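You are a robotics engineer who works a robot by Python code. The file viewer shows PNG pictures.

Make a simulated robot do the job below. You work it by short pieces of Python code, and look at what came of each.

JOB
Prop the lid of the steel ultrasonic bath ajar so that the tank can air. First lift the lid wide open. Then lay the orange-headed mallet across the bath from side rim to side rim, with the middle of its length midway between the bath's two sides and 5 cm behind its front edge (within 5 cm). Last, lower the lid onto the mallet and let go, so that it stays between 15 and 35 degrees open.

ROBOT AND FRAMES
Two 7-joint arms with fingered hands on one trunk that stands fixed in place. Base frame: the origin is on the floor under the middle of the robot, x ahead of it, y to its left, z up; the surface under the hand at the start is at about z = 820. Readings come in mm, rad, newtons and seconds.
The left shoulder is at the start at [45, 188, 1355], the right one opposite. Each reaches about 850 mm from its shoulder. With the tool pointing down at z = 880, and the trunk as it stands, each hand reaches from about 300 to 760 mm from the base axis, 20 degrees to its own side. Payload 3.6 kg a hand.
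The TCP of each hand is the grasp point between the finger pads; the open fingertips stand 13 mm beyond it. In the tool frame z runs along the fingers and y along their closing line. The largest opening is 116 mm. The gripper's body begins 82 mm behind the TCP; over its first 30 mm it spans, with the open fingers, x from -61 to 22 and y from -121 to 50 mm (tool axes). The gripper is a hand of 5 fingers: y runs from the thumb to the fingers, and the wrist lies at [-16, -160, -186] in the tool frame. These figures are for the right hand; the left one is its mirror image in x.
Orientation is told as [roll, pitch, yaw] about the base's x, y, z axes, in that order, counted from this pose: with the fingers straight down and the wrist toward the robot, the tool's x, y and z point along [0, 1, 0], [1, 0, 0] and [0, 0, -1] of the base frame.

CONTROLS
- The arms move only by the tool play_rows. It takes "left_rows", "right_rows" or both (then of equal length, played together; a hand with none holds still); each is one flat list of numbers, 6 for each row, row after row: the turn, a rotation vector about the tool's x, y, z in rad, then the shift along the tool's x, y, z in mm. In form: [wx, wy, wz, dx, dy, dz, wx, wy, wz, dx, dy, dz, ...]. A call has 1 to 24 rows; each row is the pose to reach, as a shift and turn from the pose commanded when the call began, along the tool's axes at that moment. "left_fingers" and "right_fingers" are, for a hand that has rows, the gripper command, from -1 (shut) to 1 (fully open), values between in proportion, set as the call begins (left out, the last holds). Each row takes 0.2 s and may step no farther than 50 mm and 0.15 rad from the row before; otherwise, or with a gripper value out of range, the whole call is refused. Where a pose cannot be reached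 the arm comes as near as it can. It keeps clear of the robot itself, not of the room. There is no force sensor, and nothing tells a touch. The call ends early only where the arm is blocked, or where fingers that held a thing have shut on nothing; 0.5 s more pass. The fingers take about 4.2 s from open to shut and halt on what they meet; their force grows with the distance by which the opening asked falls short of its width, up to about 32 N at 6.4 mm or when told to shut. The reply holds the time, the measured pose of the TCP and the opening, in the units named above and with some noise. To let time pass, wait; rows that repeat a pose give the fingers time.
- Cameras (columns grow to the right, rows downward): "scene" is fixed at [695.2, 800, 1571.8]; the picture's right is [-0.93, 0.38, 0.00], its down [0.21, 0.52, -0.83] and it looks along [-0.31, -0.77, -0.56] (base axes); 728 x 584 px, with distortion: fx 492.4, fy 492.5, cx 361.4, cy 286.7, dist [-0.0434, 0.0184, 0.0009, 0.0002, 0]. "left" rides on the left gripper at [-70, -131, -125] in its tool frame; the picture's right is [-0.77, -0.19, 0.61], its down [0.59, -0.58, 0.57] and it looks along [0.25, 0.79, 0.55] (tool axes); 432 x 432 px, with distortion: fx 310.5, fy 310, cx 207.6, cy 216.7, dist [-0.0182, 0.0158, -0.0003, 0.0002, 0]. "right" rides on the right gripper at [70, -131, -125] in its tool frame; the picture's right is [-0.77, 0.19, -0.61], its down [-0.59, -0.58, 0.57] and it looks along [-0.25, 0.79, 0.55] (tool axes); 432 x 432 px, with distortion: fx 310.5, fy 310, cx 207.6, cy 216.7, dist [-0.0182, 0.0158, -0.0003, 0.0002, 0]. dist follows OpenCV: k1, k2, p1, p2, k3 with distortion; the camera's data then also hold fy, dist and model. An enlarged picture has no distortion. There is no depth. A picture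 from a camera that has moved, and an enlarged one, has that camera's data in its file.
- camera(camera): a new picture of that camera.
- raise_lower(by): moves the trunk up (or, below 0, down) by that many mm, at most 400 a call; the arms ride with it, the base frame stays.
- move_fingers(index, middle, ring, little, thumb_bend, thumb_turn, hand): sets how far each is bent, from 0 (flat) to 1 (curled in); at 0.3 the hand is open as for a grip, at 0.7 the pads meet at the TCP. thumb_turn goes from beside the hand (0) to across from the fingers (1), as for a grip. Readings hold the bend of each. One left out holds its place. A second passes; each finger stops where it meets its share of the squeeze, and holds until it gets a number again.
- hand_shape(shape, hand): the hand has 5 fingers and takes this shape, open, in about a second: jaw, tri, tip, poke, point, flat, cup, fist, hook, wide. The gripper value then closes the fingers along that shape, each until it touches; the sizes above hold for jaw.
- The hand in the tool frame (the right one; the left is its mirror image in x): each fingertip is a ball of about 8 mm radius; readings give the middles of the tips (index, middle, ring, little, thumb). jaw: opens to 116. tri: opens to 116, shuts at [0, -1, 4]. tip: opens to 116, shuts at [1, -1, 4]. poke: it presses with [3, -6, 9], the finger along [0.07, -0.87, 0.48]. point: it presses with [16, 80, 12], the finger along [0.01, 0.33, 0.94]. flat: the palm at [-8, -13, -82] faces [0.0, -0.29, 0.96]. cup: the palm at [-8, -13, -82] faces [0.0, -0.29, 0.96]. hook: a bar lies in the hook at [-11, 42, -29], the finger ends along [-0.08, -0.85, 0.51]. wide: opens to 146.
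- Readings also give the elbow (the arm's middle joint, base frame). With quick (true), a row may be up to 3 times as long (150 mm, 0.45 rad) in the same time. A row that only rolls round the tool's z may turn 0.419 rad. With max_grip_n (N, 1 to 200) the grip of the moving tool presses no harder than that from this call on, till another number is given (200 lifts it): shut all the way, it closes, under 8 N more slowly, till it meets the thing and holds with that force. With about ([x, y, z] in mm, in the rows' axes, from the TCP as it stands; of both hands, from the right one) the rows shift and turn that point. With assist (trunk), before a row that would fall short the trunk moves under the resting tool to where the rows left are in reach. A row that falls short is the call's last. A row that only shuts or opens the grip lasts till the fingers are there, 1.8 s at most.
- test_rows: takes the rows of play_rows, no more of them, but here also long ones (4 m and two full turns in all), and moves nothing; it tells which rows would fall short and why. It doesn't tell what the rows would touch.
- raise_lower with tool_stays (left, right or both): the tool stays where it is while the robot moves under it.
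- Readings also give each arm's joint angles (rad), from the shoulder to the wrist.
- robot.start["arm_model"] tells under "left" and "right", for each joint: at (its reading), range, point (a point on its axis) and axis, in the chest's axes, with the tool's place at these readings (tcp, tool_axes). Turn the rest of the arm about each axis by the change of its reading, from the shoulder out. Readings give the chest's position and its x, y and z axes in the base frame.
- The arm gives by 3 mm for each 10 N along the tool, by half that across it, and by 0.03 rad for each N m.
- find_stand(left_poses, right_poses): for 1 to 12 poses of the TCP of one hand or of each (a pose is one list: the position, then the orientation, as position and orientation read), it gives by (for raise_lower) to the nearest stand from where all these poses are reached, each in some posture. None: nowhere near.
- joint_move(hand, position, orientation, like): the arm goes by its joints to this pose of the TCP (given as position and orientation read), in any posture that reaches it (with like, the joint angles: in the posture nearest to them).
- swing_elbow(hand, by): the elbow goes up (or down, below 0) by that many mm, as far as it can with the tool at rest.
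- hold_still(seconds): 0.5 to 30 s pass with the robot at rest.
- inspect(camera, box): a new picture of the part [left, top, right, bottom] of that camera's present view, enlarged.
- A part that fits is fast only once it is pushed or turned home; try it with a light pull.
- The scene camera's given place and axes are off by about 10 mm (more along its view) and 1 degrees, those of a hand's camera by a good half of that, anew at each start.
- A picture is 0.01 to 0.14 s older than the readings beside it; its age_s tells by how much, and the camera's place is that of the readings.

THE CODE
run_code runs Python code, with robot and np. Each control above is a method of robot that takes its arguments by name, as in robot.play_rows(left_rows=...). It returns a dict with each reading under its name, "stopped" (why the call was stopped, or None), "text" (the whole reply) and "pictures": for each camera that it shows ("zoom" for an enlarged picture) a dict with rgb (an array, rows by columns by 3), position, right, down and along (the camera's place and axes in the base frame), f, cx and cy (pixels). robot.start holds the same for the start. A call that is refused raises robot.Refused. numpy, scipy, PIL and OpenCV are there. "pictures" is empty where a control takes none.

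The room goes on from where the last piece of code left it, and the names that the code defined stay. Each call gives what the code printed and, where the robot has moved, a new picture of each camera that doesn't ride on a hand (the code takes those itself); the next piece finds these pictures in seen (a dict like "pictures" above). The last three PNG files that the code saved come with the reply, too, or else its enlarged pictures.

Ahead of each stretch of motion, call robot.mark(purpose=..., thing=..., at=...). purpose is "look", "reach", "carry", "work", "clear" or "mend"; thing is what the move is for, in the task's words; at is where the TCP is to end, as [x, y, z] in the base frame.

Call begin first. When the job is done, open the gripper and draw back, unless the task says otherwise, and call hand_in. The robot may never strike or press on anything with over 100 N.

Request:
begin()

```text
The code runs in /workdir/runs/start0.
time: 0.0
left_position: [535.2, 193.3, 1383.4]
left_orientation: [0.0, -0.001, -0.002]
left_width: 116.0
left_shape: jaw
left_bend: [0.3, 0.3, 0.3, 0.3, 0.3, 0.98]
left_fingertips: [[-9.1, 65.8, 4.8], [10.3, 65.8, 5.1], [28.6, 66.0, -0.1], [43.8, 66.0, -19.1], [-0.3, -66.9, 3.9]]
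left_joint angles: [1.279, 1.051, -0.36, 1.911, 1.065, -1.836, 0.813]
left_elbow: [278.8, 393.8, 1372.5]
right_position: [493.0, -256.1, 1367.9]
right_orientation: [-0.001, 0.0, 0.001]
right_width: 116.0
right_shape: jaw
right_bend: [0.3, 0.3, 0.3, 0.3, 0.3, 0.98]
right_fingertips: [[8.5, 65.7, 5.0], [-10.3, 65.7, 5.4], [-28.6, 65.3, -0.4], [-44.2, 65.7, -19.8], [-0.3, -67.2, 4.1]]
right_joint angles: [1.089, 1.363, -0.276, 2.046, 1.274, -1.655, 0.806]
right_elbow: [198.3, -463.9, 1379.5]
trunk travel left (down, up): [-534.0, 228.0]
chest position: [7.5, 0.4, 1340.6]
chest axes: [[0.9998, -0.0004, -0.0201], [0.0004, 1.0, 0.0001], [0.0201, -0.0001, 0.9998]]
at 0 s; pictures: scene
```

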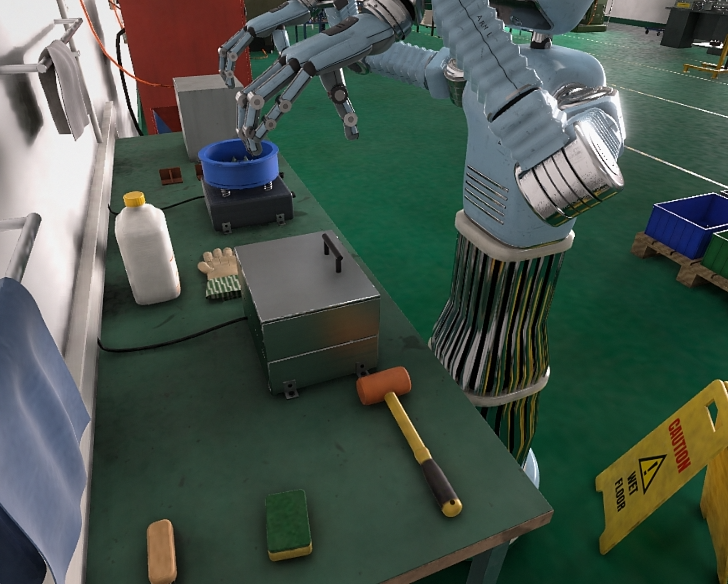

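```python
import numpy as np, cv2, json
from PIL import Image
print(robot.start.keys())
print(robot.start['arm_model'])
sc=robot.start['pictures']['scene']
print({k:v for k,v in sc.items() if k!='rgb'})
def save(p,n,s=1):
    im=Image.fromarray(np.asarray(p['rgb']).astype('uint8'))
    if s!=1: im=im.resize((int(im.width*s),int(im.height*s)),Image.LANCZOS)
    im.save(n)
z1=robot.inspect(camera='scene',box=[215,210,415,410])['pictures']['zoom']
save(z1,'z1.png'); print({k:v for k,v in z1.items() if k!='rgb'}, z1['rgb'].shape)
L0=robot.camera(camera='left')['pictures']['left']; save(L0,'L0.png',2)
R0=robot.camera(camera='right')['pictures']['right']; save(R0,'R0.png',2)
print({k:v for k,v in L0.items() if k!='rgb'})
print({k:v for k,v in R0.items() if k!='rgb'})
```

```text
dict_keys(['stopped', 'text', 'time', 'left_position', 'left_orientation', 'left_width', 'left_shape', 'left_bend', 'left_fingertips', 'left_joint angles', 'left_elbow', 'right_position', 'right_orientation', 'right_width', 'right_shape', 'right_bend', 'right_fingertips', 'right_joint angles', 'right_elbow', 'trunk travel left (down, up)', 'chest position', 'chest axes', 'pictures', 'arm_model'])
{'left': {'at': [1.27968, 1.05086, -0.36024, 1.91183, 1.0643, -1.83521, 0.81297], 'range': [[-1.15192, 2.96706], [-0.40143, 2.56563], [-2.56563, 2.56563], [0.03491, 2.51327], [-2.86234, 2.86234], [-2.00713, 2.00713], [-3.00197, 3.00197]], 'point': [[19.6, 124.7, 0.1], [38.9, 188.5, 13.8], [104.4, 255.3, 13.9], [271.9, 396.8, 35.0], [317.8, 347.1, 104.0], [364.0, 209.7, 235.8], [405.6, 209.7, 199.8]], 'axis': [[0.0001, -0.9554, -0.2955], [0.2868, -0.283, 0.9152], [-0.7004, -0.7138, -0.0012], [0.5105, -0.4997, -0.6997], [-0.2358, 0.7012, -0.6728], [-0.4754, -0.6871, -0.5494], [-0.7564, 0.0004, 0.6541]], 'slides':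 [False, False, False, False, False, False, False], 'tcp': [527.8, 193.4, 52.7], 'tool_axes': [[0.0005, 1.0, -0.0001], [0.9998, -0.0005, 0.0201], [0.0201, -0.0001, -0.9998]]}, 'right': {'at': [1.08891, 1.36363, -0.27576, 2.04518, 1.27444, -1.65492, 0.80704], 'range': [[-1.15192, 2.96706], [-0.40143, 2.56563], [-2.56563, 2.56563], [0.03491, 2.51327], [-2.86234, 2.86234], [-2.00713, 2.00713], [-3.00197, 3.00197]], 'point': [[19.6, -124.5, 0.1], [37.4, -189.3, 10.4], [77.7, -273.7, 14.5], [190.9, -460.6, 43.5], [246.5, -413.0, 106.7], [322.4, -272.1, 219.6], [364.0, -272.1, 183.6]], 'axis': [[-0.0001, -0.9553, 0.2956], [-0.4632, -0.2619, -0.8467], [0.4304, -0.9016, 0.0434], [-0.6193, -0.2599, 0.7409], [0.3875, 0.7195, 0.5763], [0.4722, -0.6919, 0.5462], [0.7564, -0.0002, -0.6542]], 'slides': [False, False, False, False, False, False, False], 'tcp': [486.2, -256.0, 36.5], 'tool_axes': [[0.0003, 1.0, 0.0001], [0.9998, -0.0003, 0.02], [0.02, 0.0001, -0.9998]]}}
{'position': array([ 695.2,  800. , 1571.8]), 'right': array([-0.9258,  0.3779,  0.    ]), 'down': array([ 0.2125,  0.5207, -0.8268]), 'along': array([-0.3125, -0.7655, -0.5624]), 'f': 492.4, 'cx': 361.4, 'cy': 286.7, 'fy': 492.5, 'dist': array([-0.0434,  0.0184,  0.0009,  0.0002,  0.    ]), 'model': 'radial', 'age_s': 0.064}
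{'position': array([ 695.2,  800. , 1571.8]), 'right': array([-0.9258,  0.3779,  0.    ]), 'down': array([ 0.2125,  0.5207, -0.8268]), 'along': array([-0.3125, -0.7655, -0.5624]), 'f': 1423.0, 'cx': 499.2, 'cy': 222.8, 'age_s': 0.064} (581, 728, 3)
{'position': array([ 404.3,  123.8, 1507.8]), 'right': array([-0.1896, -0.7686, -0.611 ]), 'down': array([-0.5763,  0.591 , -0.5644]), 'along': array([ 0.7949,  0.2451, -0.5551]), 'f': 310.5, 'cx': 207.6, 'cy': 216.7, 'fy': 310.0, 'dist': array([-0.0182,  0.0158, -0.0003,  0.0002,  0.    ]), 'model': 'radial', 'age_s': 0.022}
{'position': array([ 361. , -186.4, 1492.6]), 'right': array([ 0.1855, -0.7698,  0.6107]), 'down': array([-0.5784, -0.588 , -0.5655]), 'along': array([ 0.7944, -0.2483, -0.5543]), 'f': 310.5, 'cx': 207.6, 'cy': 216.7, 'fy': 310.0, 'dist': array([-0.0182,  0.0158, -0.0003,  0.0002,  0.    ]), 'model': 'radial', 'age_s': 0.019}
at 0 s; pictures: z1.png, L0.png, R0.png
```

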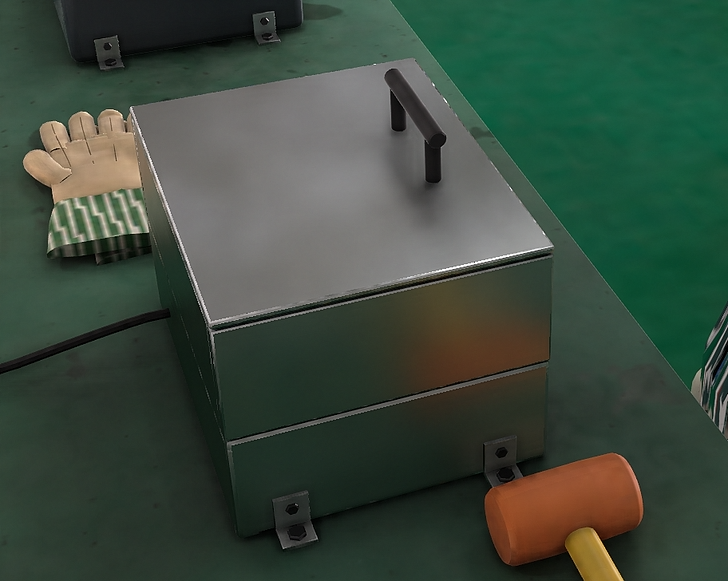

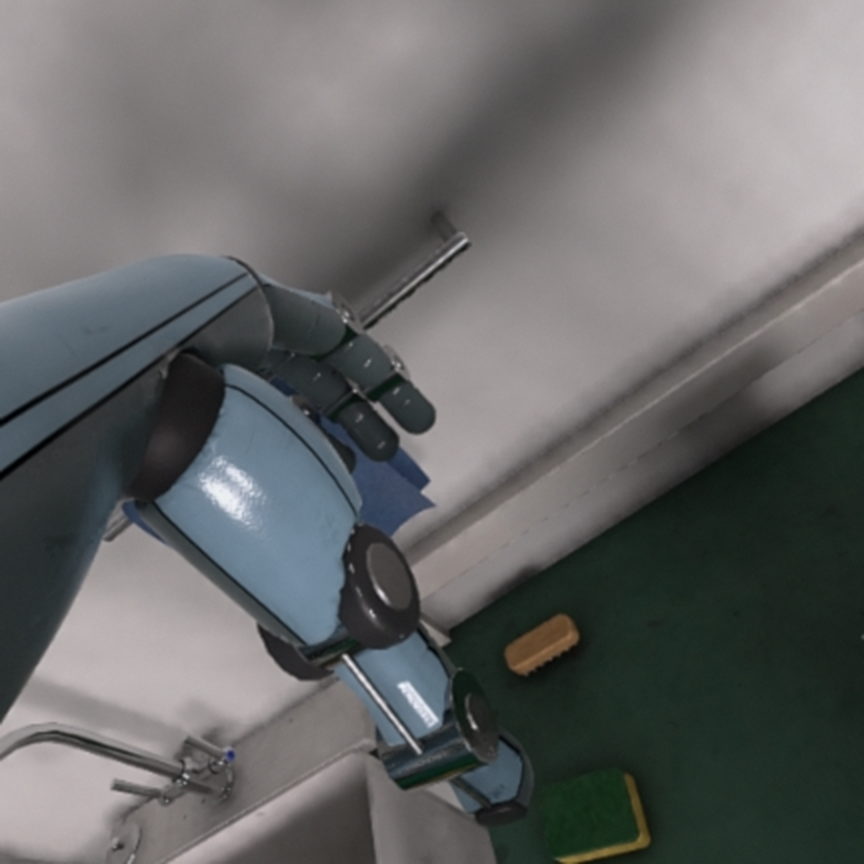

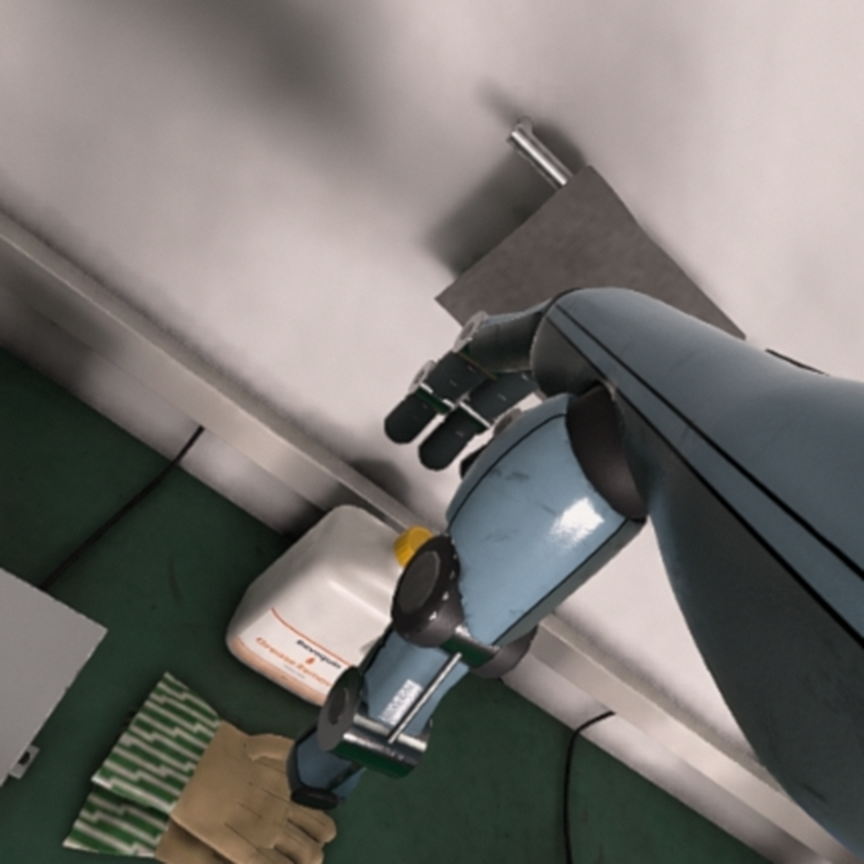

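```python
def ray(p,u,v):
    f=p['f']; fy=p.get('fy',f)
    if 'dist' in p and p['dist'] is not None:
        K=np.array([[f,0,p['cx']],[0,fy,p['cy']],[0,0,1]])
        x,y=cv2.undistortPoints(np.array([[[u,v]]],float),K,np.array(p['dist'],float))[0,0]
    else:
        x,y=(u-p['cx'])/f,(v-p['cy'])/fy
    d=np.array(p['right'])*x+np.array(p['down'])*y+np.array(p['along'])
    return np.array(p['position'],float),d/np.linalg.norm(d)
def onz(p,u,v,z):
    o,d=ray(p,u,v); return o+d*(z-o[2])/d[2]
def proj(p,P):
    P=np.atleast_2d(np.array(P,float))-np.array(p['position'])
    c=np.stack([P@p['right'],P@p['down'],P@p['along']],1)
    f=p['f']; fy=p.get('fy',f)
    K=np.array([[f,0,p['cx']],[0,fy,p['cy']],[0,0,1]])
    dist=np.array(p.get('dist',np.zeros(5)),float)
    return cv2.projectPoints(c,np.zeros(3),np.zeros(3),K,dist)[0][:,0]
def tri(obs):
    A=np.zeros((3,3));b=np.zeros(3);rs=[]
    for p,u,v in obs:
        o,d=ray(p,u,v);M=np.eye(3)-np.outer(d,d);A+=M;b+=M@o;rs.append((o,M))
    X=np.linalg.solve(A,b)
    return X,[np.linalg.norm(M@(X-o)) for o,M in rs]
np.set_printoptions(precision=1,suppress=True)
print('rear right top',tri([(z1,131,106),(R0,53,315)]))
for n,(u,v) in dict(RLb=(238,538),FLb=(545,457)).items(): print(n,onz(z1,u,v,820))
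for z in (950,960,970,980,990):
    print(z,[onz(z1,u,v,z) for u,v in [(131,106),(413,59),(553,246),(210,322)]])
z2=robot.inspect(camera='scene',box=[300,215,390,295])['pictures']['zoom']; save(z2,'z2.png')
z3=robot.inspect(camera='scene',box=[330,355,510,530])['pictures']['zoom']; save(z3,'z3.png')
z4=robot.inspect(camera='scene',box=[215,230,335,410])['pictures']['zoom']; save(z4,'z4.png')
```

```text
rear right top (array([ 594.9, -209.1, 1021.2]), [np.float64(0.4452965428594682), np.float64(0.44529654285960024)])
RLb [598.9  74.4 820. ]
FLb [364.4  81.4 820. ]
950 [array([ 581.5, -339.2,  950. ]), array([ 321.4, -329. ,  950. ]), array([323.7,  -1.9, 950. ]), array([585.4,  -8.3, 950. ])]
960 [array([ 583.4, -320.9,  960. ]), array([ 327.4, -310.8,  960. ]), array([329.7,  10.9, 960. ]), array([587.1,   4.7, 960. ])]
970 [array([ 585.2, -302.5,  970. ]), array([ 333.4, -292.7,  970. ]), array([335.7,  23.8, 970. ]), array([588.9,  17.7, 970. ])]
980 [array([ 587. , -284.2,  980. ]), array([ 339.4, -274.5,  980. ]), array([341.7,  36.7, 980. ]), array([590.7,  30.7, 980. ])]
990 [array([ 588.9, -265.9,  990. ]), array([ 345.4, -256.4,  990. ]), array([347.6,  49.6, 990. ]), array([592.4,  43.7, 990. ])]
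at 0 s; pictures: z2.png, z3.png, z4.png
```

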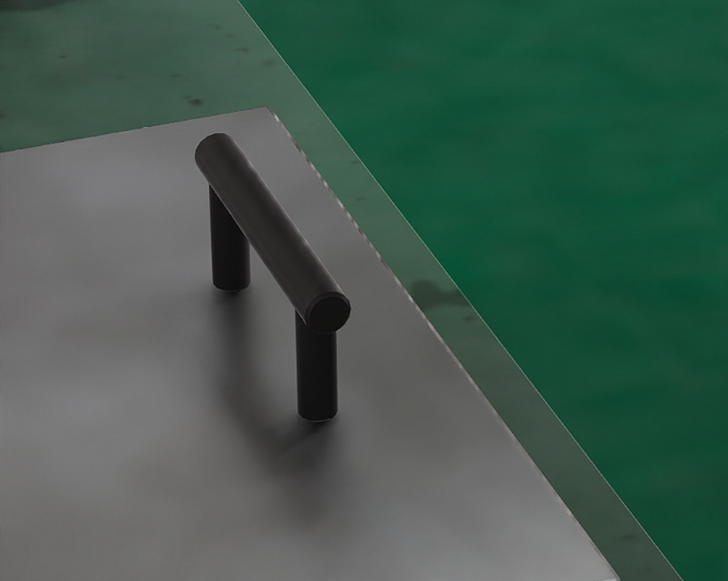

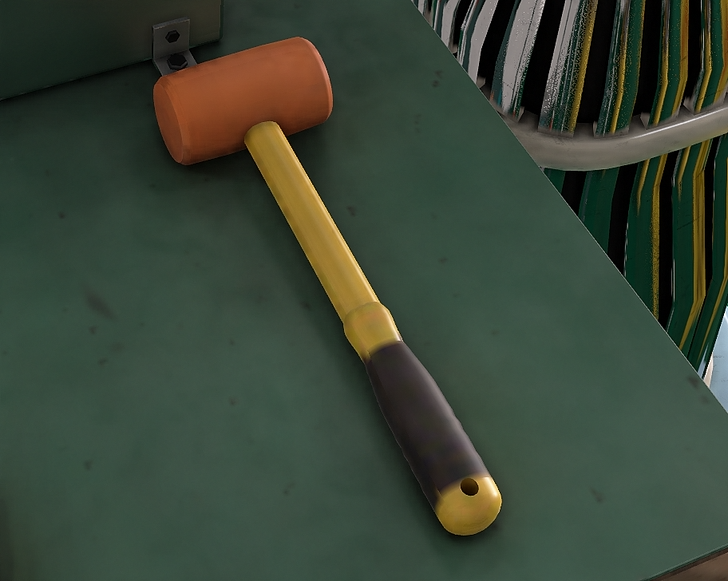

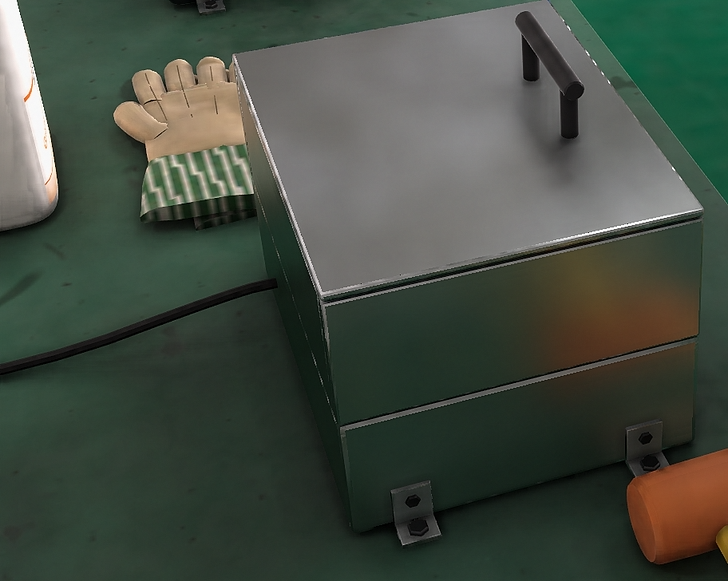

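```python
for z in (1005,1010,1015,1020):
    print(z,[onz(z1,u,v,z) for u,v in [(131,106),(413,59),(553,246),(210,322)]])
zl=1014
pa=onz(z2,231,283,zl); pb=onz(z2,317.5,412,zl); print('posts',pa,pb)
for h in (40,45,50,55,60):
    print(h,onz(z2,214,153,zl+h),onz(z2,328,312,zl+h))
o,d=ray(z2,328,312); X=onz(z2,328,312,zl+45); print('bar dia',45/z2['f']*((X-o)@z2['along']))
# mallet
for z in (835,845,850):
    print(z,'head',onz(z3,170,122,z),onz(z3,316,78,z),onz(z3,243,100,z),'neck',onz(z3,263,135,z),'collar',onz(z3,372,332,z),'end',onz(z3,473,520,z))
for nm,(u,v,w) in dict(head=(243,100,92),shaft=(310,220,40),collar=(372,332,53),grip=(420,420,66),end=(468,505,66)).items():
    X=onz(z3,u,v,840); print(nm,X,w/z3['f']*((X-z3['position'])@z3['along']))
zL=robot.inspect(camera='left',box=[230,290,350,432])['pictures']['zoom']; save(zL,'zL.png')
zS=robot.inspect(camera='scene',box=[130,470,330,584])['pictures']['zoom']; save(zS,'zS.png')
zR=robot.inspect(camera='right',box=[0,240,230,432])['pictures']['zoom']; save(zR,'zR.png')
```

```text
1005 [array([ 591.6, -238.4, 1005. ]), array([ 354.5, -229.1, 1005. ]), array([ 356.6,   69. , 1005. ]), array([ 595.1,   63.2, 1005. ])]
1010 [array([ 592.5, -229.3, 1010. ]), array([ 357.5, -220. , 1010. ]), array([ 359.6,   75.4, 1010. ]), array([ 596. ,   69.7, 1010. ])]
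1015 [array([ 593.4, -220.1, 1015. ]), array([ 360.5, -211. , 1015. ]), array([ 362.6,   81.9, 1015. ]), array([ 596.8,   76.2, 1015. ])]
1020 [array([ 594.3, -210.9, 1020. ]), array([ 363.5, -201.9, 1020. ]), array([ 365.5,   88.3, 1020. ]), array([ 597.7,   82.7, 1020. ])]
posts [ 407.9 -109.1 1014. ] [ 408.6  -29.5 1014. ]
40 [ 408.1 -119.7 1054. ] [ 408.4  -18.3 1054. ]
45 [ 410.8 -110.9 1059. ] [ 411.2  -10.4 1059. ]
50 [ 413.6 -102.  1064. ] [ 413.9   -2.5 1064. ]
55 [ 416.4  -93.1 1069. ] [ 416.7    5.4 1069. ]
60 [ 419.2  -84.2 1074. ] [ 419.5   13.3 1074. ]
bar dia 12.575737775426216
835 head [429.3 148.9 835. ] [328.7 149.  835. ] [379.8 148.9 835. ] neck [380.6 180.4 835. ] collar [386.2 331.9 835. ] end [391.9 445.7 835. ]
845 head [432.9 157.7 845. ] [333.7 157.8 845. ] [384.  157.8 845. ] neck [384.8 188.8 845. ] collar [390.4 338.2 845. ] end [396.  450.5 845. ]
850 head [434.7 162.1 850. ] [336.2 162.2 850. ] [386.2 162.2 850. ] neck [387. 193. 850.] collar [392.5 341.4 850. ] end [398.  452.9 850. ]
head [381.9 153.3 840. ] 57.367054828591066
shaft [385.3 254.2 840. ] 22.997847391579764
collar [388.3 335.1 840. ] 28.40544597570559
grip [390.8 391.1 840. ] 33.58319797265032
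end [392.1 440.5 840. ] 32.01850809199844
at 0 s; pictures: zL.png, zS.png, zR.png
```

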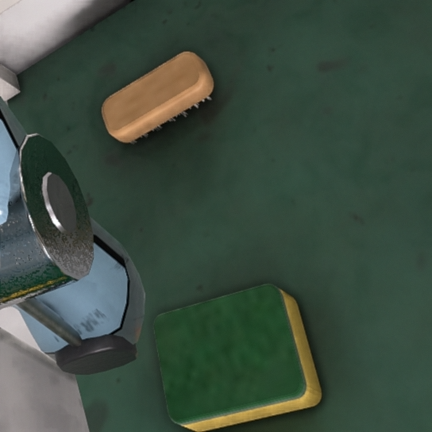

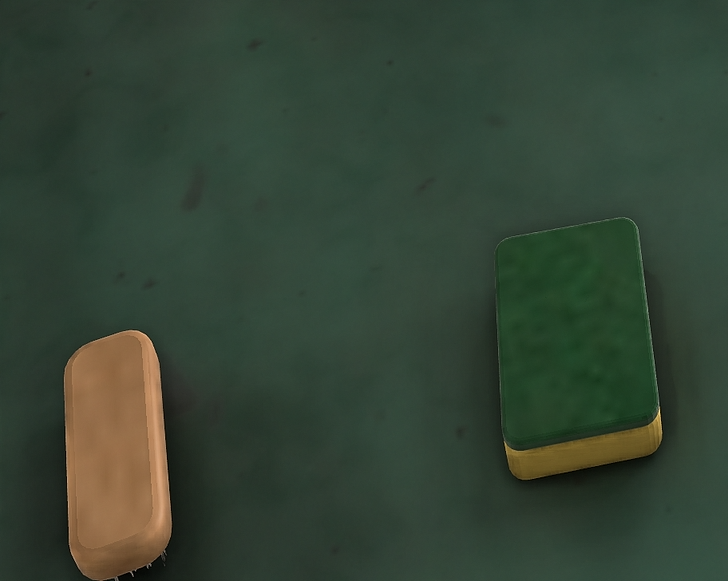

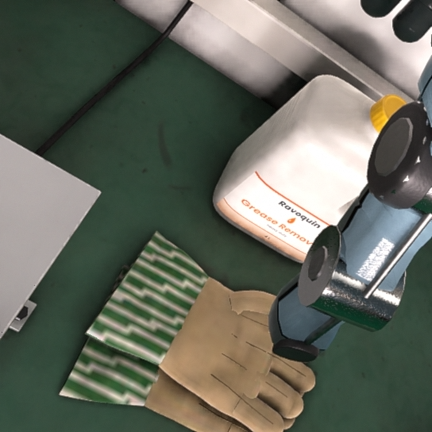

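```python
for a,b in [((494,241),(279,281)),((637,215),(308,392)),((661,421),(171,428)),((503,450),(152,315)),((110,440),(154,90))]:
    print(tri([(zS,*a),(zL,*b)]))
print('glove',tri([(z4,140,220),(zR,157,231)]))
print('corner',tri([(z4,233,55),(zR,101,192)]))
print('cap',tri([(sc,133.5,197),(zR,391,107)]))
print('cable',tri([(sc,100,343),(zR,190,3)]))
for z in (1010,1015,1020):
    print([onz(zR,u,v,z) for u,v in [(0,134),(101,192),(0,338)]])
print('table edge',onz(sc,552,512,820),onz(sc,430,345,820),onz(sc,283,155,820), 'rear',onz(sc,92,470,820),onz(sc,116,140,820))
```

```text
(array([665. , 313.3, 850.4]), [np.float64(0.4565326974364048), np.float64(0.4565326974365199)])
(array([602.3, 325.5, 851.3]), [np.float64(0.8687017858037804), np.float64(0.8687017858037275)])
(array([619.2, 419.8, 851.4]), [np.float64(0.28900201294873323), np.float64(0.2890020129490453)])
(array([683. , 407. , 852.6]), [np.float64(0.9197303679377614), np.float64(0.919730367937793)])
(array([830.3, 342.2, 852.5]), [np.float64(1.5005301307726715), np.float64(1.5005301307727366)])
glove (array([ 678.3, -292.3,  843.8]), [np.float64(0.5546154680812924), np.float64(0.5546154680811405)])
corner (array([ 595.9, -209.8, 1019.7]), [np.float64(0.8370361502422444), np.float64(0.8370361502421546)])
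cap (array([ 788.3, -401.9, 1095.5]), [np.float64(1.8719059952885448), np.float64(1.8719059952886803)])
cable (array([ 926.7, -164.7,  886.5]), [np.float64(15.077520621522122), np.float64(15.07752062152223)])
[array([ 601.9, -123.9, 1010. ]), array([ 601.6, -210.5, 1010. ]), array([ 488.4, -211.1, 1010. ])]
[array([ 599.4, -124.5, 1015. ]), array([ 599.1, -210.3, 1015. ]), array([ 487.1, -210.8, 1015. ])]
[array([ 596.9, -125.2, 1020. ]), array([ 596.6, -210. , 1020. ]), array([ 485.8, -210.6, 1020. ])]
table edge [236.3 500.6 820. ] [221.1  58.7 820. ] [  205.7 -1334.5   820. ] rear [937.8 130.4 820. ] [  914.3 -1879.9   820. ]
at 0 s; pictures: none, as the robot has not moved
```

```python
from scipy.spatial.transform import Rotation as Rot, Slerp
R00=np.array([[0,1,0],[1,0,0],[0,0,-1]],float).T
def Rof(rpy): return Rot.from_euler('xyz',rpy).as_matrix()@R00
def rpyof(R): return Rot.from_matrix(R@R00.T).as_euler('xyz')
zh=robot.inspect(camera='scene',box=[210,0,430,170])['pictures']['zoom']
im=np.ascontiguousarray(zh['rgb']).astype('uint8').copy()
P=np.array(robot.start['left_position']);R=Rof(robot.start['left_orientation'])
for y in range(-120,101,20):
    for z in range(-160,21,20):
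        u,v=proj(zh,P+R@np.array([0,y,z]))[0]; cv2.circle(im,(int(u),int(v)),2 if (y and z) else 3,(255,255,0) if (y and z) else (255,0,0),-1)
for h in ('left','right'):
    P=np.array(robot.start[h+'_position']);R=Rof(robot.start[h+'_orientation'])
    for t in robot.start[h+'_fingertips']:
        u,v=proj(zh,P+R@np.array(t))[0]; cv2.circle(im,(int(u),int(v)),4,(255,0,255),1)
Image.fromarray(im).resize((im.shape[1]*3//2,im.shape[0]*3//2),Image.LANCZOS).save('zh.png')
H=np.array([597,-63,1014.]); B0=np.array([410,-63,1058.])
def Ry(a): return Rot.from_euler('y',a,degrees=True).as_matrix()
def bar(th): return H+Ry(th)@(B0-H)
for th,ph in [(0,-50),(0,-40),(0,-30),(0,0),(45,0),(90,20),(90,30),(90,40),(90,50),(100,30),(100,40)]:
    r=robot.find_stand(right_poses=[list(bar(th))+[0,np.radians(ph),0]])
    print(th,ph,bar(th),r['text'])
print(robot.find_stand(left_poses=[[386,222,843,0,0,0],[413,-135,1040,0,0,0],[400,100,1100,0,0,0]])['text'])
```

```text
0 -50 [ 410.  -63. 1058.] by: 0.0
0 -40 [ 410.  -63. 1058.] by: 0.0
0 -30 [ 410.  -63. 1058.] by: 0.0
0 0 [ 410.  -63. 1058.] by: 0.0
45 0 [ 495.9  -63.  1177.3] by: 0.0
90 20 [ 641.  -63. 1201.] by: 0.0
90 30 [ 641.  -63. 1201.] by: 0.0
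90 40 [ 641.  -63. 1201.] by: None
90 50 [ 641.  -63. 1201.] by: None
100 30 [ 672.8  -63.  1190.5] by: None
100 40 [ 672.8  -63.  1190.5] by: None
by: 100.0
at 0 s; pictures: scene, zh.png
```

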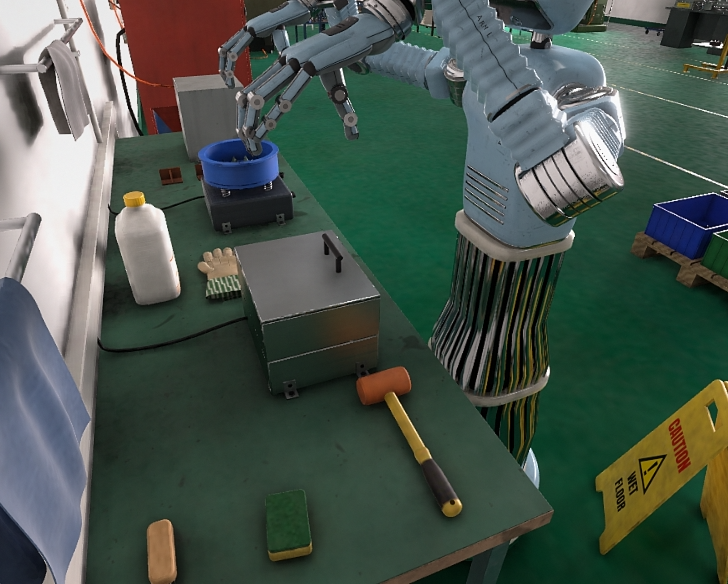

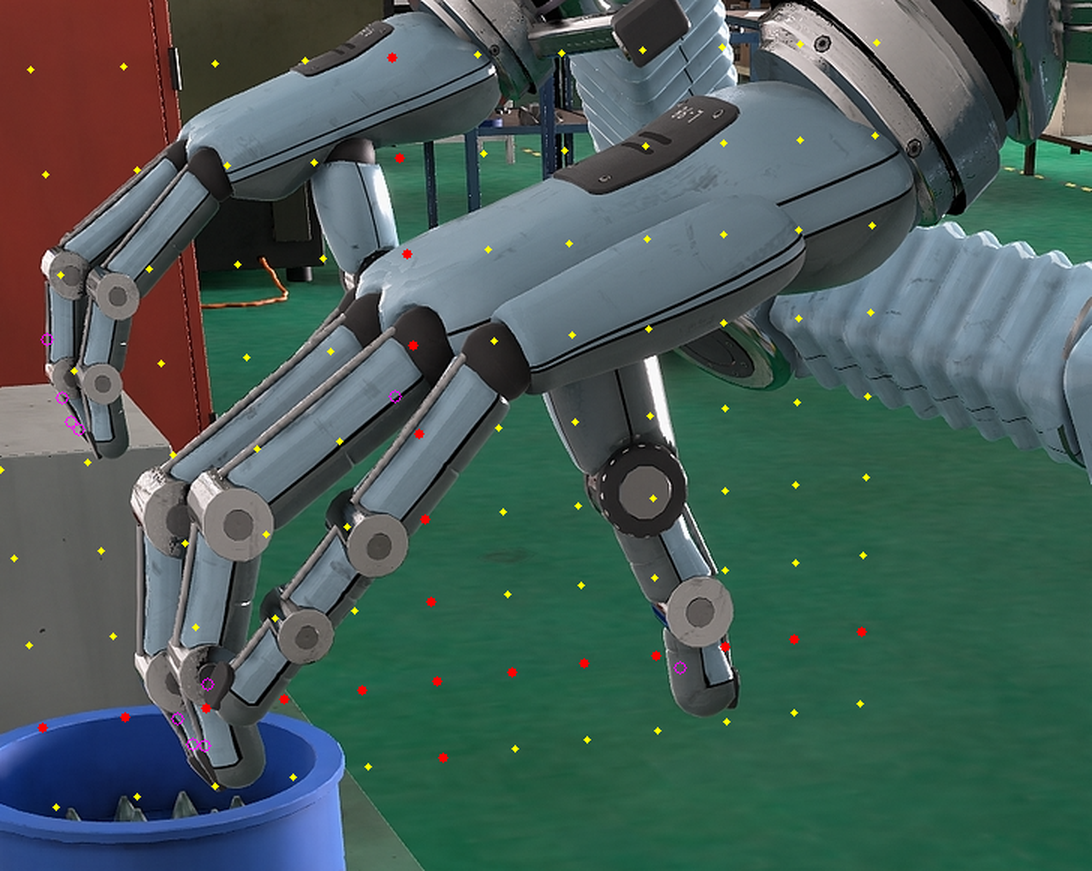

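```python
for p in [[386,222,843,0,0,0],[390,222,843,0,0,-0.04],[413,-135,1040,0,0,0],[420,-135,1040,0,0,0],[420,-135,1040,0,0.2,0],[420,-135,1040,0,0.35,0],[420,-135,1090,0,0.0,0],[420,-135,1090,0,0.2,0],[400,100,1100,0,0,0],[390,222,1090,0,0,0],[390,222,1090,0,0.2,0],[390,222,843,0,0.2,0]]:
    print(p,robot.find_stand(left_poses=[p])['text'])
AM=robot.start['arm_model']
CH=np.array(robot.start['chest position']); CA=np.array(robot.start['chest axes']).T
def fk(h,q,CH=CH,CA=CA):
    m=AM[h]; R=np.eye(3); t=np.zeros(3); pts=[]
    for i in range(7):
        p=np.array(m['point'][i]);a=np.array(m['axis'][i]);a=a/np.linalg.norm(a)
        pts.append(CH+CA@(R@p+t))
        Ri=Rot.from_rotvec(a*(q[i]-m['at'][i])).as_matrix()
        t=R@(p-Ri@p)+t; R=R@Ri
    return CH+CA@(R@np.array(m['tcp'])+t), CA@R@np.array(m['tool_axes']).T, pts
print(fk('left',robot.start['left_joint angles']))
cmd={h:(np.array(robot.start[h+'_position'],float),Rof([0,0,0])) for h in ('left','right')}
def rows_for(h,poses,frm=None):
    P0,R0_=frm or cmd[h]; out=[]
    for P,R in poses:
        out+=list(Rot.from_matrix(R0_.T@R).as_rotvec())+list(R0_.T@(np.array(P)-P0))
    return [float(x) for x in out]
def pose(p,r=0,pi=0,y=0): return (np.array(p,float),Rof(np.radians([r,pi,y])))
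for ph0,ph1 in [(-45,25),(-35,25),(-25,25)]:
    ps=[pose([430,-120,1200],0,ph0*.7),pose(bar(0)+[-30,0,50],0,ph0)]+[pose(bar(t),0,ph0+(ph1-ph0)*t/90) for t in range(0,101,10)]
    print(ph0,robot.test_rows(right_rows=rows_for('right',ps))['text'])
for ph in (0,10,20):
    ps=[pose([400,222,950],0,ph),pose([390,222,843],0,ph),pose([390,222,1090],0,ph),pose([410,100,1090],0,ph),pose([420,0,1090],0,ph),pose([420,-70,1090],0,ph),pose([420,-135,1080],0,ph),pose([420,-135,1040],0,ph)]
    print(ph,robot.test_rows(left_rows=rows_for('left',ps))['text'])
```

```text
[386, 222, 843, 0, 0, 0] by: 0.0
[390, 222, 843, 0, 0, -0.04] by: 0.0
[413, -135, 1040, 0, 0, 0] by: 0.0
[420, -135, 1040, 0, 0, 0] by: 0.0
[420, -135, 1040, 0, 0.2, 0] by: 0.0
[420, -135, 1040, 0, 0.35, 0] by: 0.0
[420, -135, 1090, 0, 0.0, 0] by: 0.0
[420, -135, 1090, 0, 0.2, 0] by: 0.0
[400, 100, 1100, 0, 0, 0] by: 100.0
[390, 222, 1090, 0, 0, 0] by: 100.0
[390, 222, 1090, 0, 0.2, 0] by: 0.0
[390, 222, 843, 0, 0.2, 0] by: 0.0
(array([ 536.3,  193.9, 1382.3]), array([[-0.,  1., -0.],
       [ 1., -0., -0.],
       [-0., -0., -1.]]), [array([  27.1,  125.1, 1340.3]), array([  46.7,  188.9, 1353.6]), array([ 112.2,  255.7, 1352.4]), array([ 280.1,  397.2, 1370. ]), array([ 327.5,  347.5, 1438.1]), array([ 376.5,  210.2, 1568.9]), array([ 417.3,  210.2, 1532. ])])
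-45 right hand would fall short: row 1, 2, 3, 4, 5, 6, 13 (row 1: joint 4 at its end (1 is at the shoulder); short by 125.0 mm and 0.314 rad; no clear posture reaches the last pose from here; it does with the tool turned by [0.157, -0.192, -0.105] rad about the base axes; with assist the robot looks for a place from which the rows are in reach)
right fingertips at the last pose, as now bent (base frame): [[726.0, -54.0, 1151.0], [726.0, -73.0, 1151.0], [728.0, -91.0, 1155.0], [739.0, -107.0, 1172.0], [614.0, -63.0, 1224.0]]
-35 right hand would fall short: row 1, 2, 3, 4, 5, 6 (row 1: joint 4, 6 at its end (1 is at the shoulder); short by 113.0 mm and 0.227 rad; another posture of the arm reaches the last pose; with assist the robot looks for a place from which the rows are in reach)
right fingertips at the last pose, as now bent (base frame): [[727.0, -54.0, 1152.0], [727.0, -73.0, 1152.0], [729.0, -91.0, 1156.0], [740.0, -107.0, 1173.0], [614.0, -63.0, 1223.0]]
-25 right hand would fall short: row 1, 2, 3, 4, 5, 6 (row 1: joint 4 at its end (1 is at the shoulder); short by 100.0 mm and 0.14 rad; another posture of the arm reaches the last pose; with assist the robot looks for a place from which the rows are in reach)
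right fingertips at the last pose, as now bent (base frame): [[727.0, -54.0, 1153.0], [727.0, -73.0, 1153.0], [730.0, -91.0, 1157.0], [740.0, -107.0, 1174.0], [613.0, -63.0, 1221.0]]
0 left hand would fall short: row 3, 4, 5 (row 3: joint 4 at its end (1 is at the shoulder); short by 66.0 mm and 0.0 rad; another posture of the arm reaches the last pose; with assist the robot looks for a place from which the rows are in reach)
left fingertips at the last pose, as now bent (base frame): [[486.0, -144.0, 1035.0], [486.0, -125.0, 1035.0], [486.0, -107.0, 1040.0], [486.0, -91.0, 1060.0], [353.0, -135.0, 1036.0]]
10 every row is in reach
left fingertips at the last pose, as now bent (base frame): [[484.0, -144.0, 1024.0], [484.0, -125.0, 1024.0], [485.0, -107.0, 1029.0], [488.0, -91.0, 1048.0], [353.0, -135.0, 1048.0]]
20 every row is in reach
left fingertips at the last pose, as now bent (base frame): [[480.0, -144.0, 1013.0], [480.0, -125.0, 1013.0], [482.0, -107.0, 1018.0], [489.0, -91.0, 1036.0], [355.0, -135.0, 1059.0]]
at 0 s; pictures: scene
```

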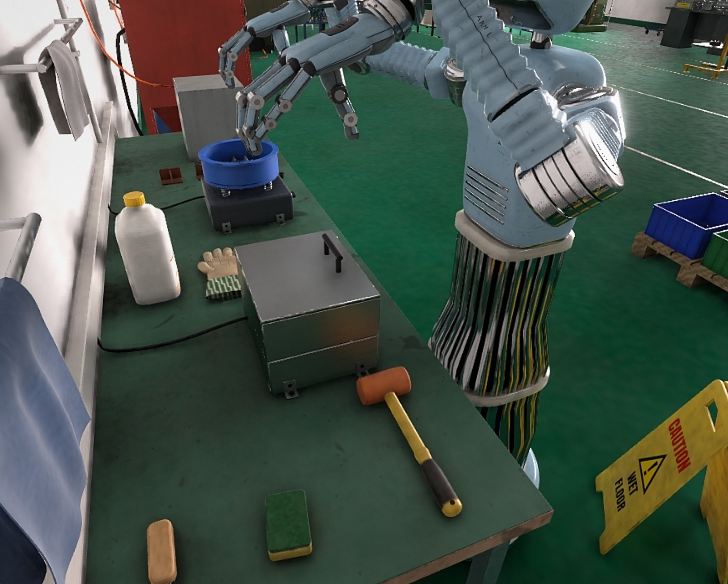

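```python
from scipy.interpolate import CubicSpline
def ease(n):
    t=np.arange(1,n+1)/n
    return t*t*(3-2*t)
def path(h,keys,n=None,vmax=42,frm=None):
    ks=[frm or cmd[h]]+list(keys)
    Ps=np.array([k[0] for k in ks]); Rs=Rot.from_matrix([k[1] for k in ks])
    seg=np.maximum(np.linalg.norm(np.diff(Ps,axis=0),axis=1),(Rs[:-1].inv()*Rs[1:]).magnitude()*330)+1e-6
    s=np.r_[0,np.cumsum(seg)]
    cs=CubicSpline(s,Ps,bc_type='natural'); sl=Slerp(s,Rs)
    if n is None: n=int(min(24,max(3,np.ceil(s[-1]*1.5/vmax))))
    ss=np.clip(ease(n)*s[-1],0,s[-1])
    return [(cs(x),sl(x).as_matrix()) for x in ss]
last={}
def show(r,h):
    print('stopped:',r['stopped'],'t',r['time'])
    for k in ('position','orientation','width','bend','fingertips','joint angles','elbow'): print(' ',k,r[h+'_'+k])
    print('  cmd',cmd[h][0],np.round(rpyof(cmd[h][1]),3).tolist(),'chest',r['chest position'])
def play(h,poses,fingers=None,**kw):
    a={h+'_rows':rows_for(h,poses)}
    if fingers is not None: a[h+'_fingers']=fingers
    r=robot.play_rows(**a,**kw)
    cmd[h]=(np.array(poses[-1][0]),poses[-1][1]); last['r']=r
    show(r,h)
    if r['stopped'] or 'short' in r['text']: print(r['text'])
    return r
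def test(h,poses):
    print(robot.test_rows(**{h+'_rows':rows_for(h,poses)})['text'])
def gw(w): return w/116*2-1
def hold(th,ph,depth=11,dy=7):
    R=Rof([0,np.radians(ph),0]); return (bar(th)+R@np.array([dy,0,depth]),R)
B0=np.array([413,-63,1058.]);H=np.array([600,-63,1014.])
for ph0 in (0,5,10):
    ps=path('right',[pose([470,-150,1260],0,ph0*.8),pose([428,-56,1125],0,ph0)],n=8)+[hold(t,ph0+(28-ph0)*t/95) for t in (0,10,20,30,45,60,75,85,90,95,100)]
    print(ph0); test('right',ps)
```

```text
0
every row is in reach
right fingertips at the last pose, as now bent (base frame): [[726.0, -47.0, 1144.0], [726.0, -66.0, 1144.0], [728.0, -84.0, 1149.0], [738.0, -100.0, 1166.0], [610.0, -56.0, 1211.0]]
5
every row is in reach
right fingertips at the last pose, as now bent (base frame): [[726.0, -47.0, 1145.0], [726.0, -66.0, 1145.0], [728.0, -84.0, 1149.0], [738.0, -100.0, 1166.0], [610.0, -56.0, 1210.0]]
10
every row is in reach
right fingertips at the last pose, as now bent (base frame): [[726.0, -47.0, 1145.0], [726.0, -66.0, 1145.0], [728.0, -84.0, 1149.0], [738.0, -100.0, 1167.0], [610.0, -56.0, 1210.0]]
at 0 s; pictures: scene
```

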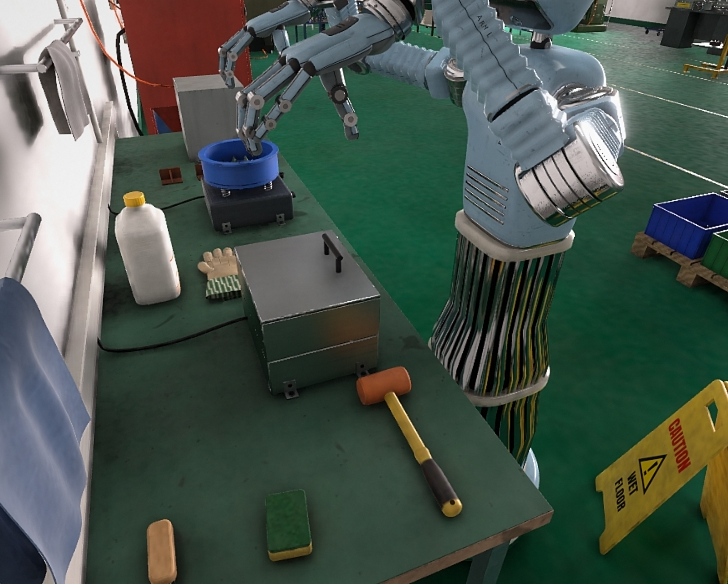

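```python
robot.mark(purpose='reach',thing='handle of the lid of the ultrasonic bath',at=[412,-56,1047])
ps=path('right',[pose([468,-130,1255],0,4),pose([422,-56,1110],0,5)])
r=play('right',ps,fingers=gw(50))
r1=r
R1=robot.camera(camera='right')['pictures']['right']; save(R1,'R1.png',2)
z5=robot.inspect(camera='scene',box=[270,165,400,295])['pictures']['zoom']; save(z5,'z5.png',1.5)
```

```text
stopped: None t 3.1
  position [422.3, -55.2, 1110.2]
  orientation [-0.001, 0.088, 0.004]
  width 49.9
  bend [0.53, 0.53, 0.53, 0.53, 0.53, 1.0]
  fingertips [[8.4, 33.3, 4.8], [-10.5, 32.6, 3.8], [-27.5, 34.0, 0.0], [-43.6, 36.6, -16.1], [0.2, -33.7, 4.7]]
  joint angles [1.009, 0.808, -1.016, 2.421, 0.571, -1.829, 1.511]
  elbow [290.5, -354.3, 1251.1]
  cmd [ 422.  -56. 1110.] [0.0, 0.087, 0.0] chest [7.6, 0.7, 1340.7]
at 3 s; pictures: scene, R1.png, z5.png
```

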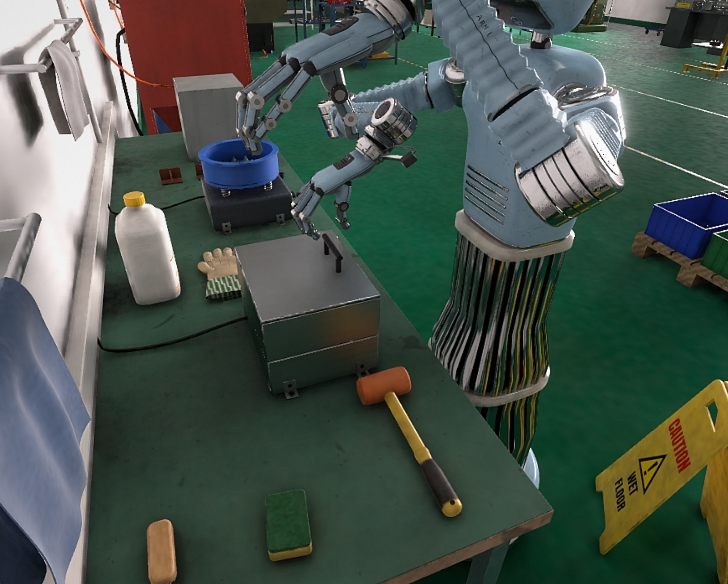

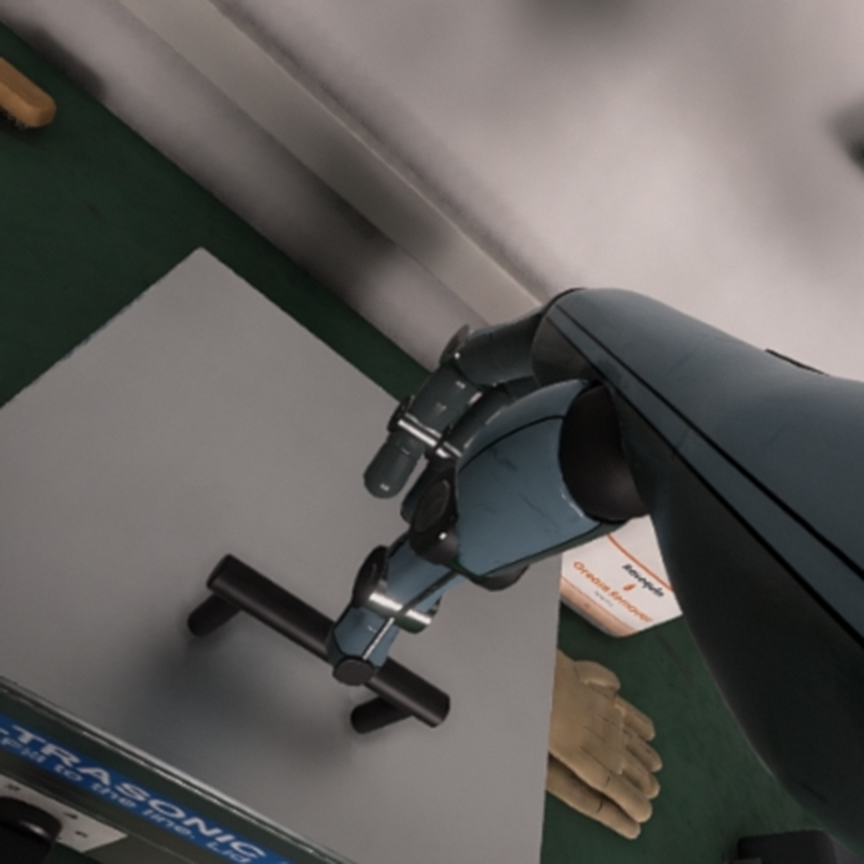

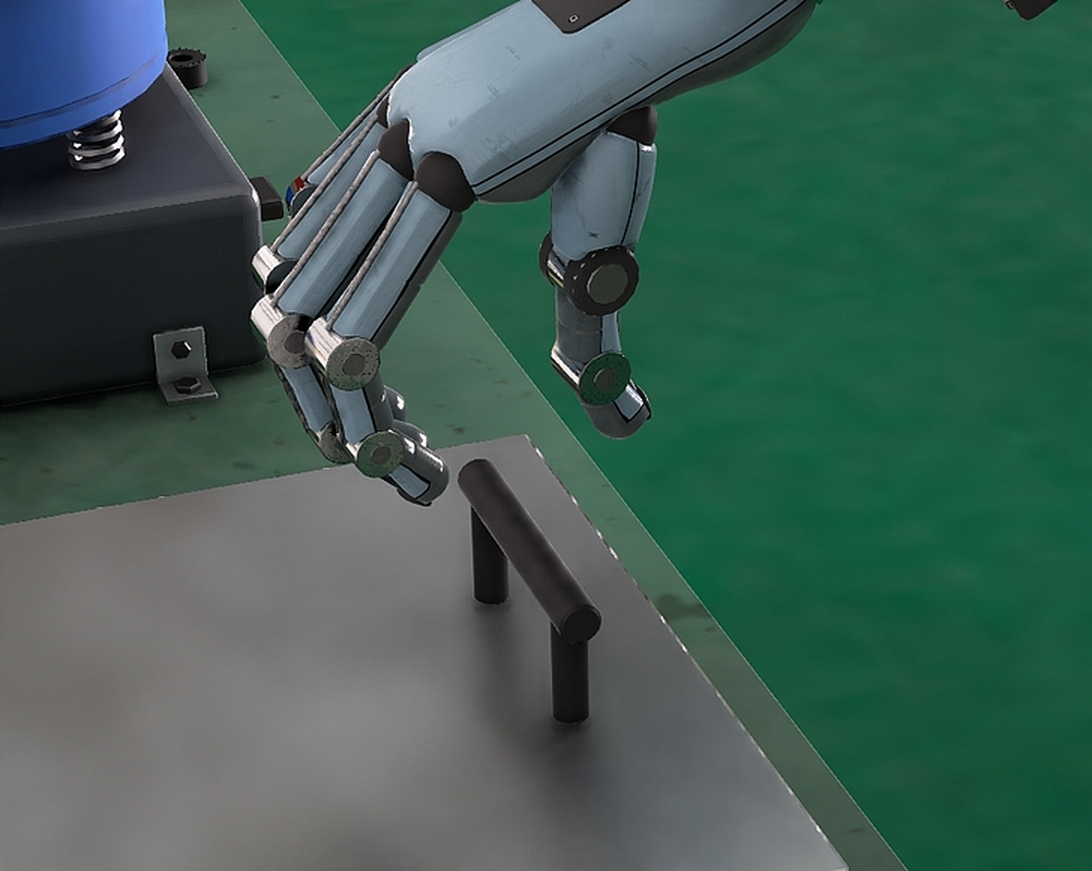

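```python
from scipy.optimize import least_squares
def corr(p,e):
    A=np.array([p['right'],p['down'],p['along']],float).T
    A2=A@Rot.from_rotvec(e[3:]).as_matrix()
    q=dict(p); q['position']=np.array(p['position'])+A@e[:3]; q['right'],q['down'],q['along']=A2.T
    return q
def tip(r,h,i): return np.array(r[h+'_position'])+Rof(r[h+'_orientation'])@np.array(r[h+'_fingertips'][i])
s0=robot.start
def px(u,v,s): return ((u+.5)/s-.5,(v+.5)/s-.5)
known=[('s',z5,px(424,478,1.5),tip(r1,'right',0),1.5),('s',z5,px(620,412,1.5),tip(r1,'right',4),1.5),
 ('s',zh,px(700,688,1.5),tip(s0,'left',4),1.5),('s',zh,px(109,440,1.5),tip(s0,'right',0),1.5),('s',zh,px(240,760,1.5),tip(s0,'left',2),2),('s',zh,px(246,700,1.5),tip(s0,'left',3),2),
 ('r',R1,px(383,481,2),tip(r1,'right',0),1.5),('r',R1,px(354,655,2),tip(r1,'right',4),2),
 ('r',R0,px(402,427,2),tip(s0,'right',0),1.5),('r',R0,px(436,453,2),tip(s0,'right',1),1.5),('r',R0,px(315,775,2),tip(s0,'right',4),2),
 ('l',L0,px(418,414,2),tip(s0,'left',0),1.5),('l',L0,px(380,443,2),tip(s0,'left',1),1.5),('l',L0,px(500,790,2),tip(s0,'left',4),2)]
free=[[('s',zS,a),('l',zL,b)] for a,b in [((494,241),(279,281)),((637,215),(308,392)),((661,421),(171,428)),((503,450),(152,315))]]
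free+=[[('s',z4,(140,220)),('r',zR,(157,231))]]
def bathpts(g):
    cx,cy,zt,yaw,D,W,hx,hh,ps_,bl,zb=g
    Rz=Rot.from_euler('z',yaw).as_matrix(); c=np.array([cx,cy,zt])
    f=lambda x,y,z:c+Rz@np.array([x,y,z])
    return dict(RR=f(D/2,-W/2,0),FR=f(-D/2,-W/2,0),FL=f(-D/2,W/2,0),RL=f(D/2,W/2,0),PR=f(hx,-ps_,0),PL=f(hx,ps_,0),BR=f(hx,-bl,hh),BL=f(hx,bl,hh),RLb=f(D/2-2,W/2-2,zb-zt),FLb=f(-D/2+2,W/2-2,zb-zt))
bobs=[('s',z1,(131,106),'RR'),('s',z1,(413,59),'FR'),('s',z1,(553,246),'FL'),('s',z1,(210,322),'RL'),('s',z2,(231,283),'PR'),('s',z2,(317.5,412),'PL'),('s',z2,(214,153),'BR'),('s',z2,(328,312),'BL'),('s',z1,(238,538),'RLb'),('s',z1,(545,457),'FLb'),
 ('r',zR,(101,192),'RR'),('r',R1,px(201,246,2),'RL'),('r',R1,px(201,623,2),'PL'),('r',R1,px(364,718,2),'PR'),('r',R1,px(221,573,2),'BL'),('r',R1,px(440,709,2),'BR')]
lobs=[('r',R1,px(560,570,2),'RR','FR'),('r',R1,px(542,860,2),'RR','FR'),('r',R1,px(0,406,2),'RL','FL'),('r',R1,px(400,403,2),'RL','RR'),('r',zR,(0,134),'RL','RR'),('r',zR,(0,338),'RR','FR')]
def unpack(x): return dict(s=x[0:6],l=x[6:12],r=x[12:18]),x[18:29],x[29:].reshape(-1,3)
def res(x):
    E,g,F=unpack(x); out=[]
    out+=list(E['s']/np.r_[7,7,12,.012,.012,.012])+list(E['l']/np.r_[4,4,6,.007,.007,.007])+list(E['r']/np.r_[4,4,6,.007,.007,.007])
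    def pr(c,p,uv,X,s):
        o,d=ray(corr(p,E[c]),*uv); return list(np.cross(X-o,d)/s)
    for c,p,uv,X,s in known: out+=pr(c,p,uv,X,s)
    bp=bathpts(g)
    for c,p,uv,n in bobs: out+=pr(c,p,uv,bp[n],2.5 if n.endswith('b') else 1.2)
    for c,p,uv,a,b in lobs:
        o,d=ray(corr(p,E[c]),*uv); n=np.cross(d,bp[a]-bp[b]); out.append((bp[a]-o)@n/np.linalg.norm(n)/1.2)
    for X,ob in zip(F,free):
        for c,p,uv in ob: out+=pr(c,p,uv,X,1.5)
    out.append((g[10]-820)/4)
    return np.array(out)
def solve():
    x0=np.r_[np.zeros(18),[480,-63,1017,0,235,295,-70,41,40,50,820],np.concatenate([tri([(p,*uv) for c,p,uv in ob])[0] for ob in free])]
    s=least_squares(res,x0,x_scale='jac')
    E,g,F=unpack(s.x)
    print('cost',s.cost,len(s.fun),np.abs(s.fun).max())
    for k in E: print(k,E[k][:3],np.round(np.degrees(E[k][3:]),2).tolist())
    print(np.round(g,3).tolist()); print(bathpts(g)); print(F)
    return E,g,F
E,g,F=solve()
```

```text
cost 14.476750413634377 145 1.8777330400039334
s [-1.4 -0.3 -9.7] [0.11, -0.25, -0.57]
l [-4.5  1.9  7.3] [-0.11, -0.2, -0.05]
r [ 7.5 -2.  -5.5] [-0.07, 0.64, 0.12]
[485.806, -68.889, 1018.472, -0.002, 236.777, 297.147, -69.539, 40.366, 40.102, 50.22, 821.139]
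{'RR': array([ 603.9, -217.7, 1018.5]), 'FR': array([ 367.2, -217.3, 1018.5]), 'FL': array([ 367.7,   79.9, 1018.5]), 'RL': array([ 604.5,   79.5, 1018.5]), 'PR': array([ 416.2, -108.9, 1018.5]), 'PL': array([ 416.3,  -28.7, 1018.5]), 'BR': array([ 416.2, -119. , 1058.8]), 'BL': array([ 416.4,  -18.5, 1058.8]), 'RLb': array([602.5,  77.5, 821.1]), 'FLb': array([369.7,  77.9, 821.1])}
[[ 668.6  319.6  854.8]
 [ 606.   331.3  856.5]
 [ 622.3  425.3  855.7]
 [ 686.1  413.   856.3]
 [ 688.3 -304.5  836.8]]
at 3 s; pictures: none, as the robot has not moved
```

```python
B0=np.array([416.3,-68.8,1058.8]);H=np.array([603,-68.8,1014.])
tgt=hold(0,5)
robot.mark(purpose='reach',thing='handle of the lid of the ultrasonic bath',at=[float(x) for x in tgt[0]])
r=play('right',path('right',[tgt],n=5),fingers=gw(32))
r=play('right',[tgt],fingers=-1)
r2=r
R2=robot.camera(camera='right')['pictures']['right']; save(R2,'R2.png',2)
z6=robot.inspect(camera='scene',box=[275,195,395,295])['pictures']['zoom']; save(z6,'z6.png',1.5)
```

```text
stopped: None t 4.5
  position [415.3, -61.1, 1047.6]
  orientation [-0.001, 0.088, 0.004]
  width 30.6
  bend [0.59, 0.59, 0.59, 0.59, 0.6, 1.0]
  fingertips [[9.1, 23.4, 3.9], [-9.9, 24.3, 4.4], [-27.0, 25.3, -0.3], [-44.0, 28.3, -17.3], [0.2, -24.0, 3.9]]
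  joint angles [0.892, 0.819, -1.154, 2.389, 0.374, -1.721, 1.531]
  elbow [270.3, -365.7, 1220.4]
  cmd [ 415.3  -61.8 1047.8] [0.0, 0.087, 0.0] chest [7.5, 0.7, 1340.8]
stopped: None t 6.4
  position [414.1, -61.2, 1047.0]
  orientation [-0.005, 0.092, 0.016]
  width 7.1
  bend [0.72, 0.72, 0.71, 0.7, 0.63, 1.0]
  fingertips [[6.5, 0.8, 3.0], [-10.4, 1.3, 2.4], [-26.5, 6.7, -0.1], [-44.5, 9.6, -15.2], [-0.9, -7.1, 1.6]]
  joint angles [0.89, 0.822, -1.159, 2.393, 0.372, -1.714, 1.522]
  elbow [271.7, -369.4, 1222.7]
  cmd [ 415.3  -61.8 1047.8] [0.0, 0.087, 0.0] chest [7.3, 0.9, 1340.7]
at 6 s; pictures: scene, R2.png, z6.png
```

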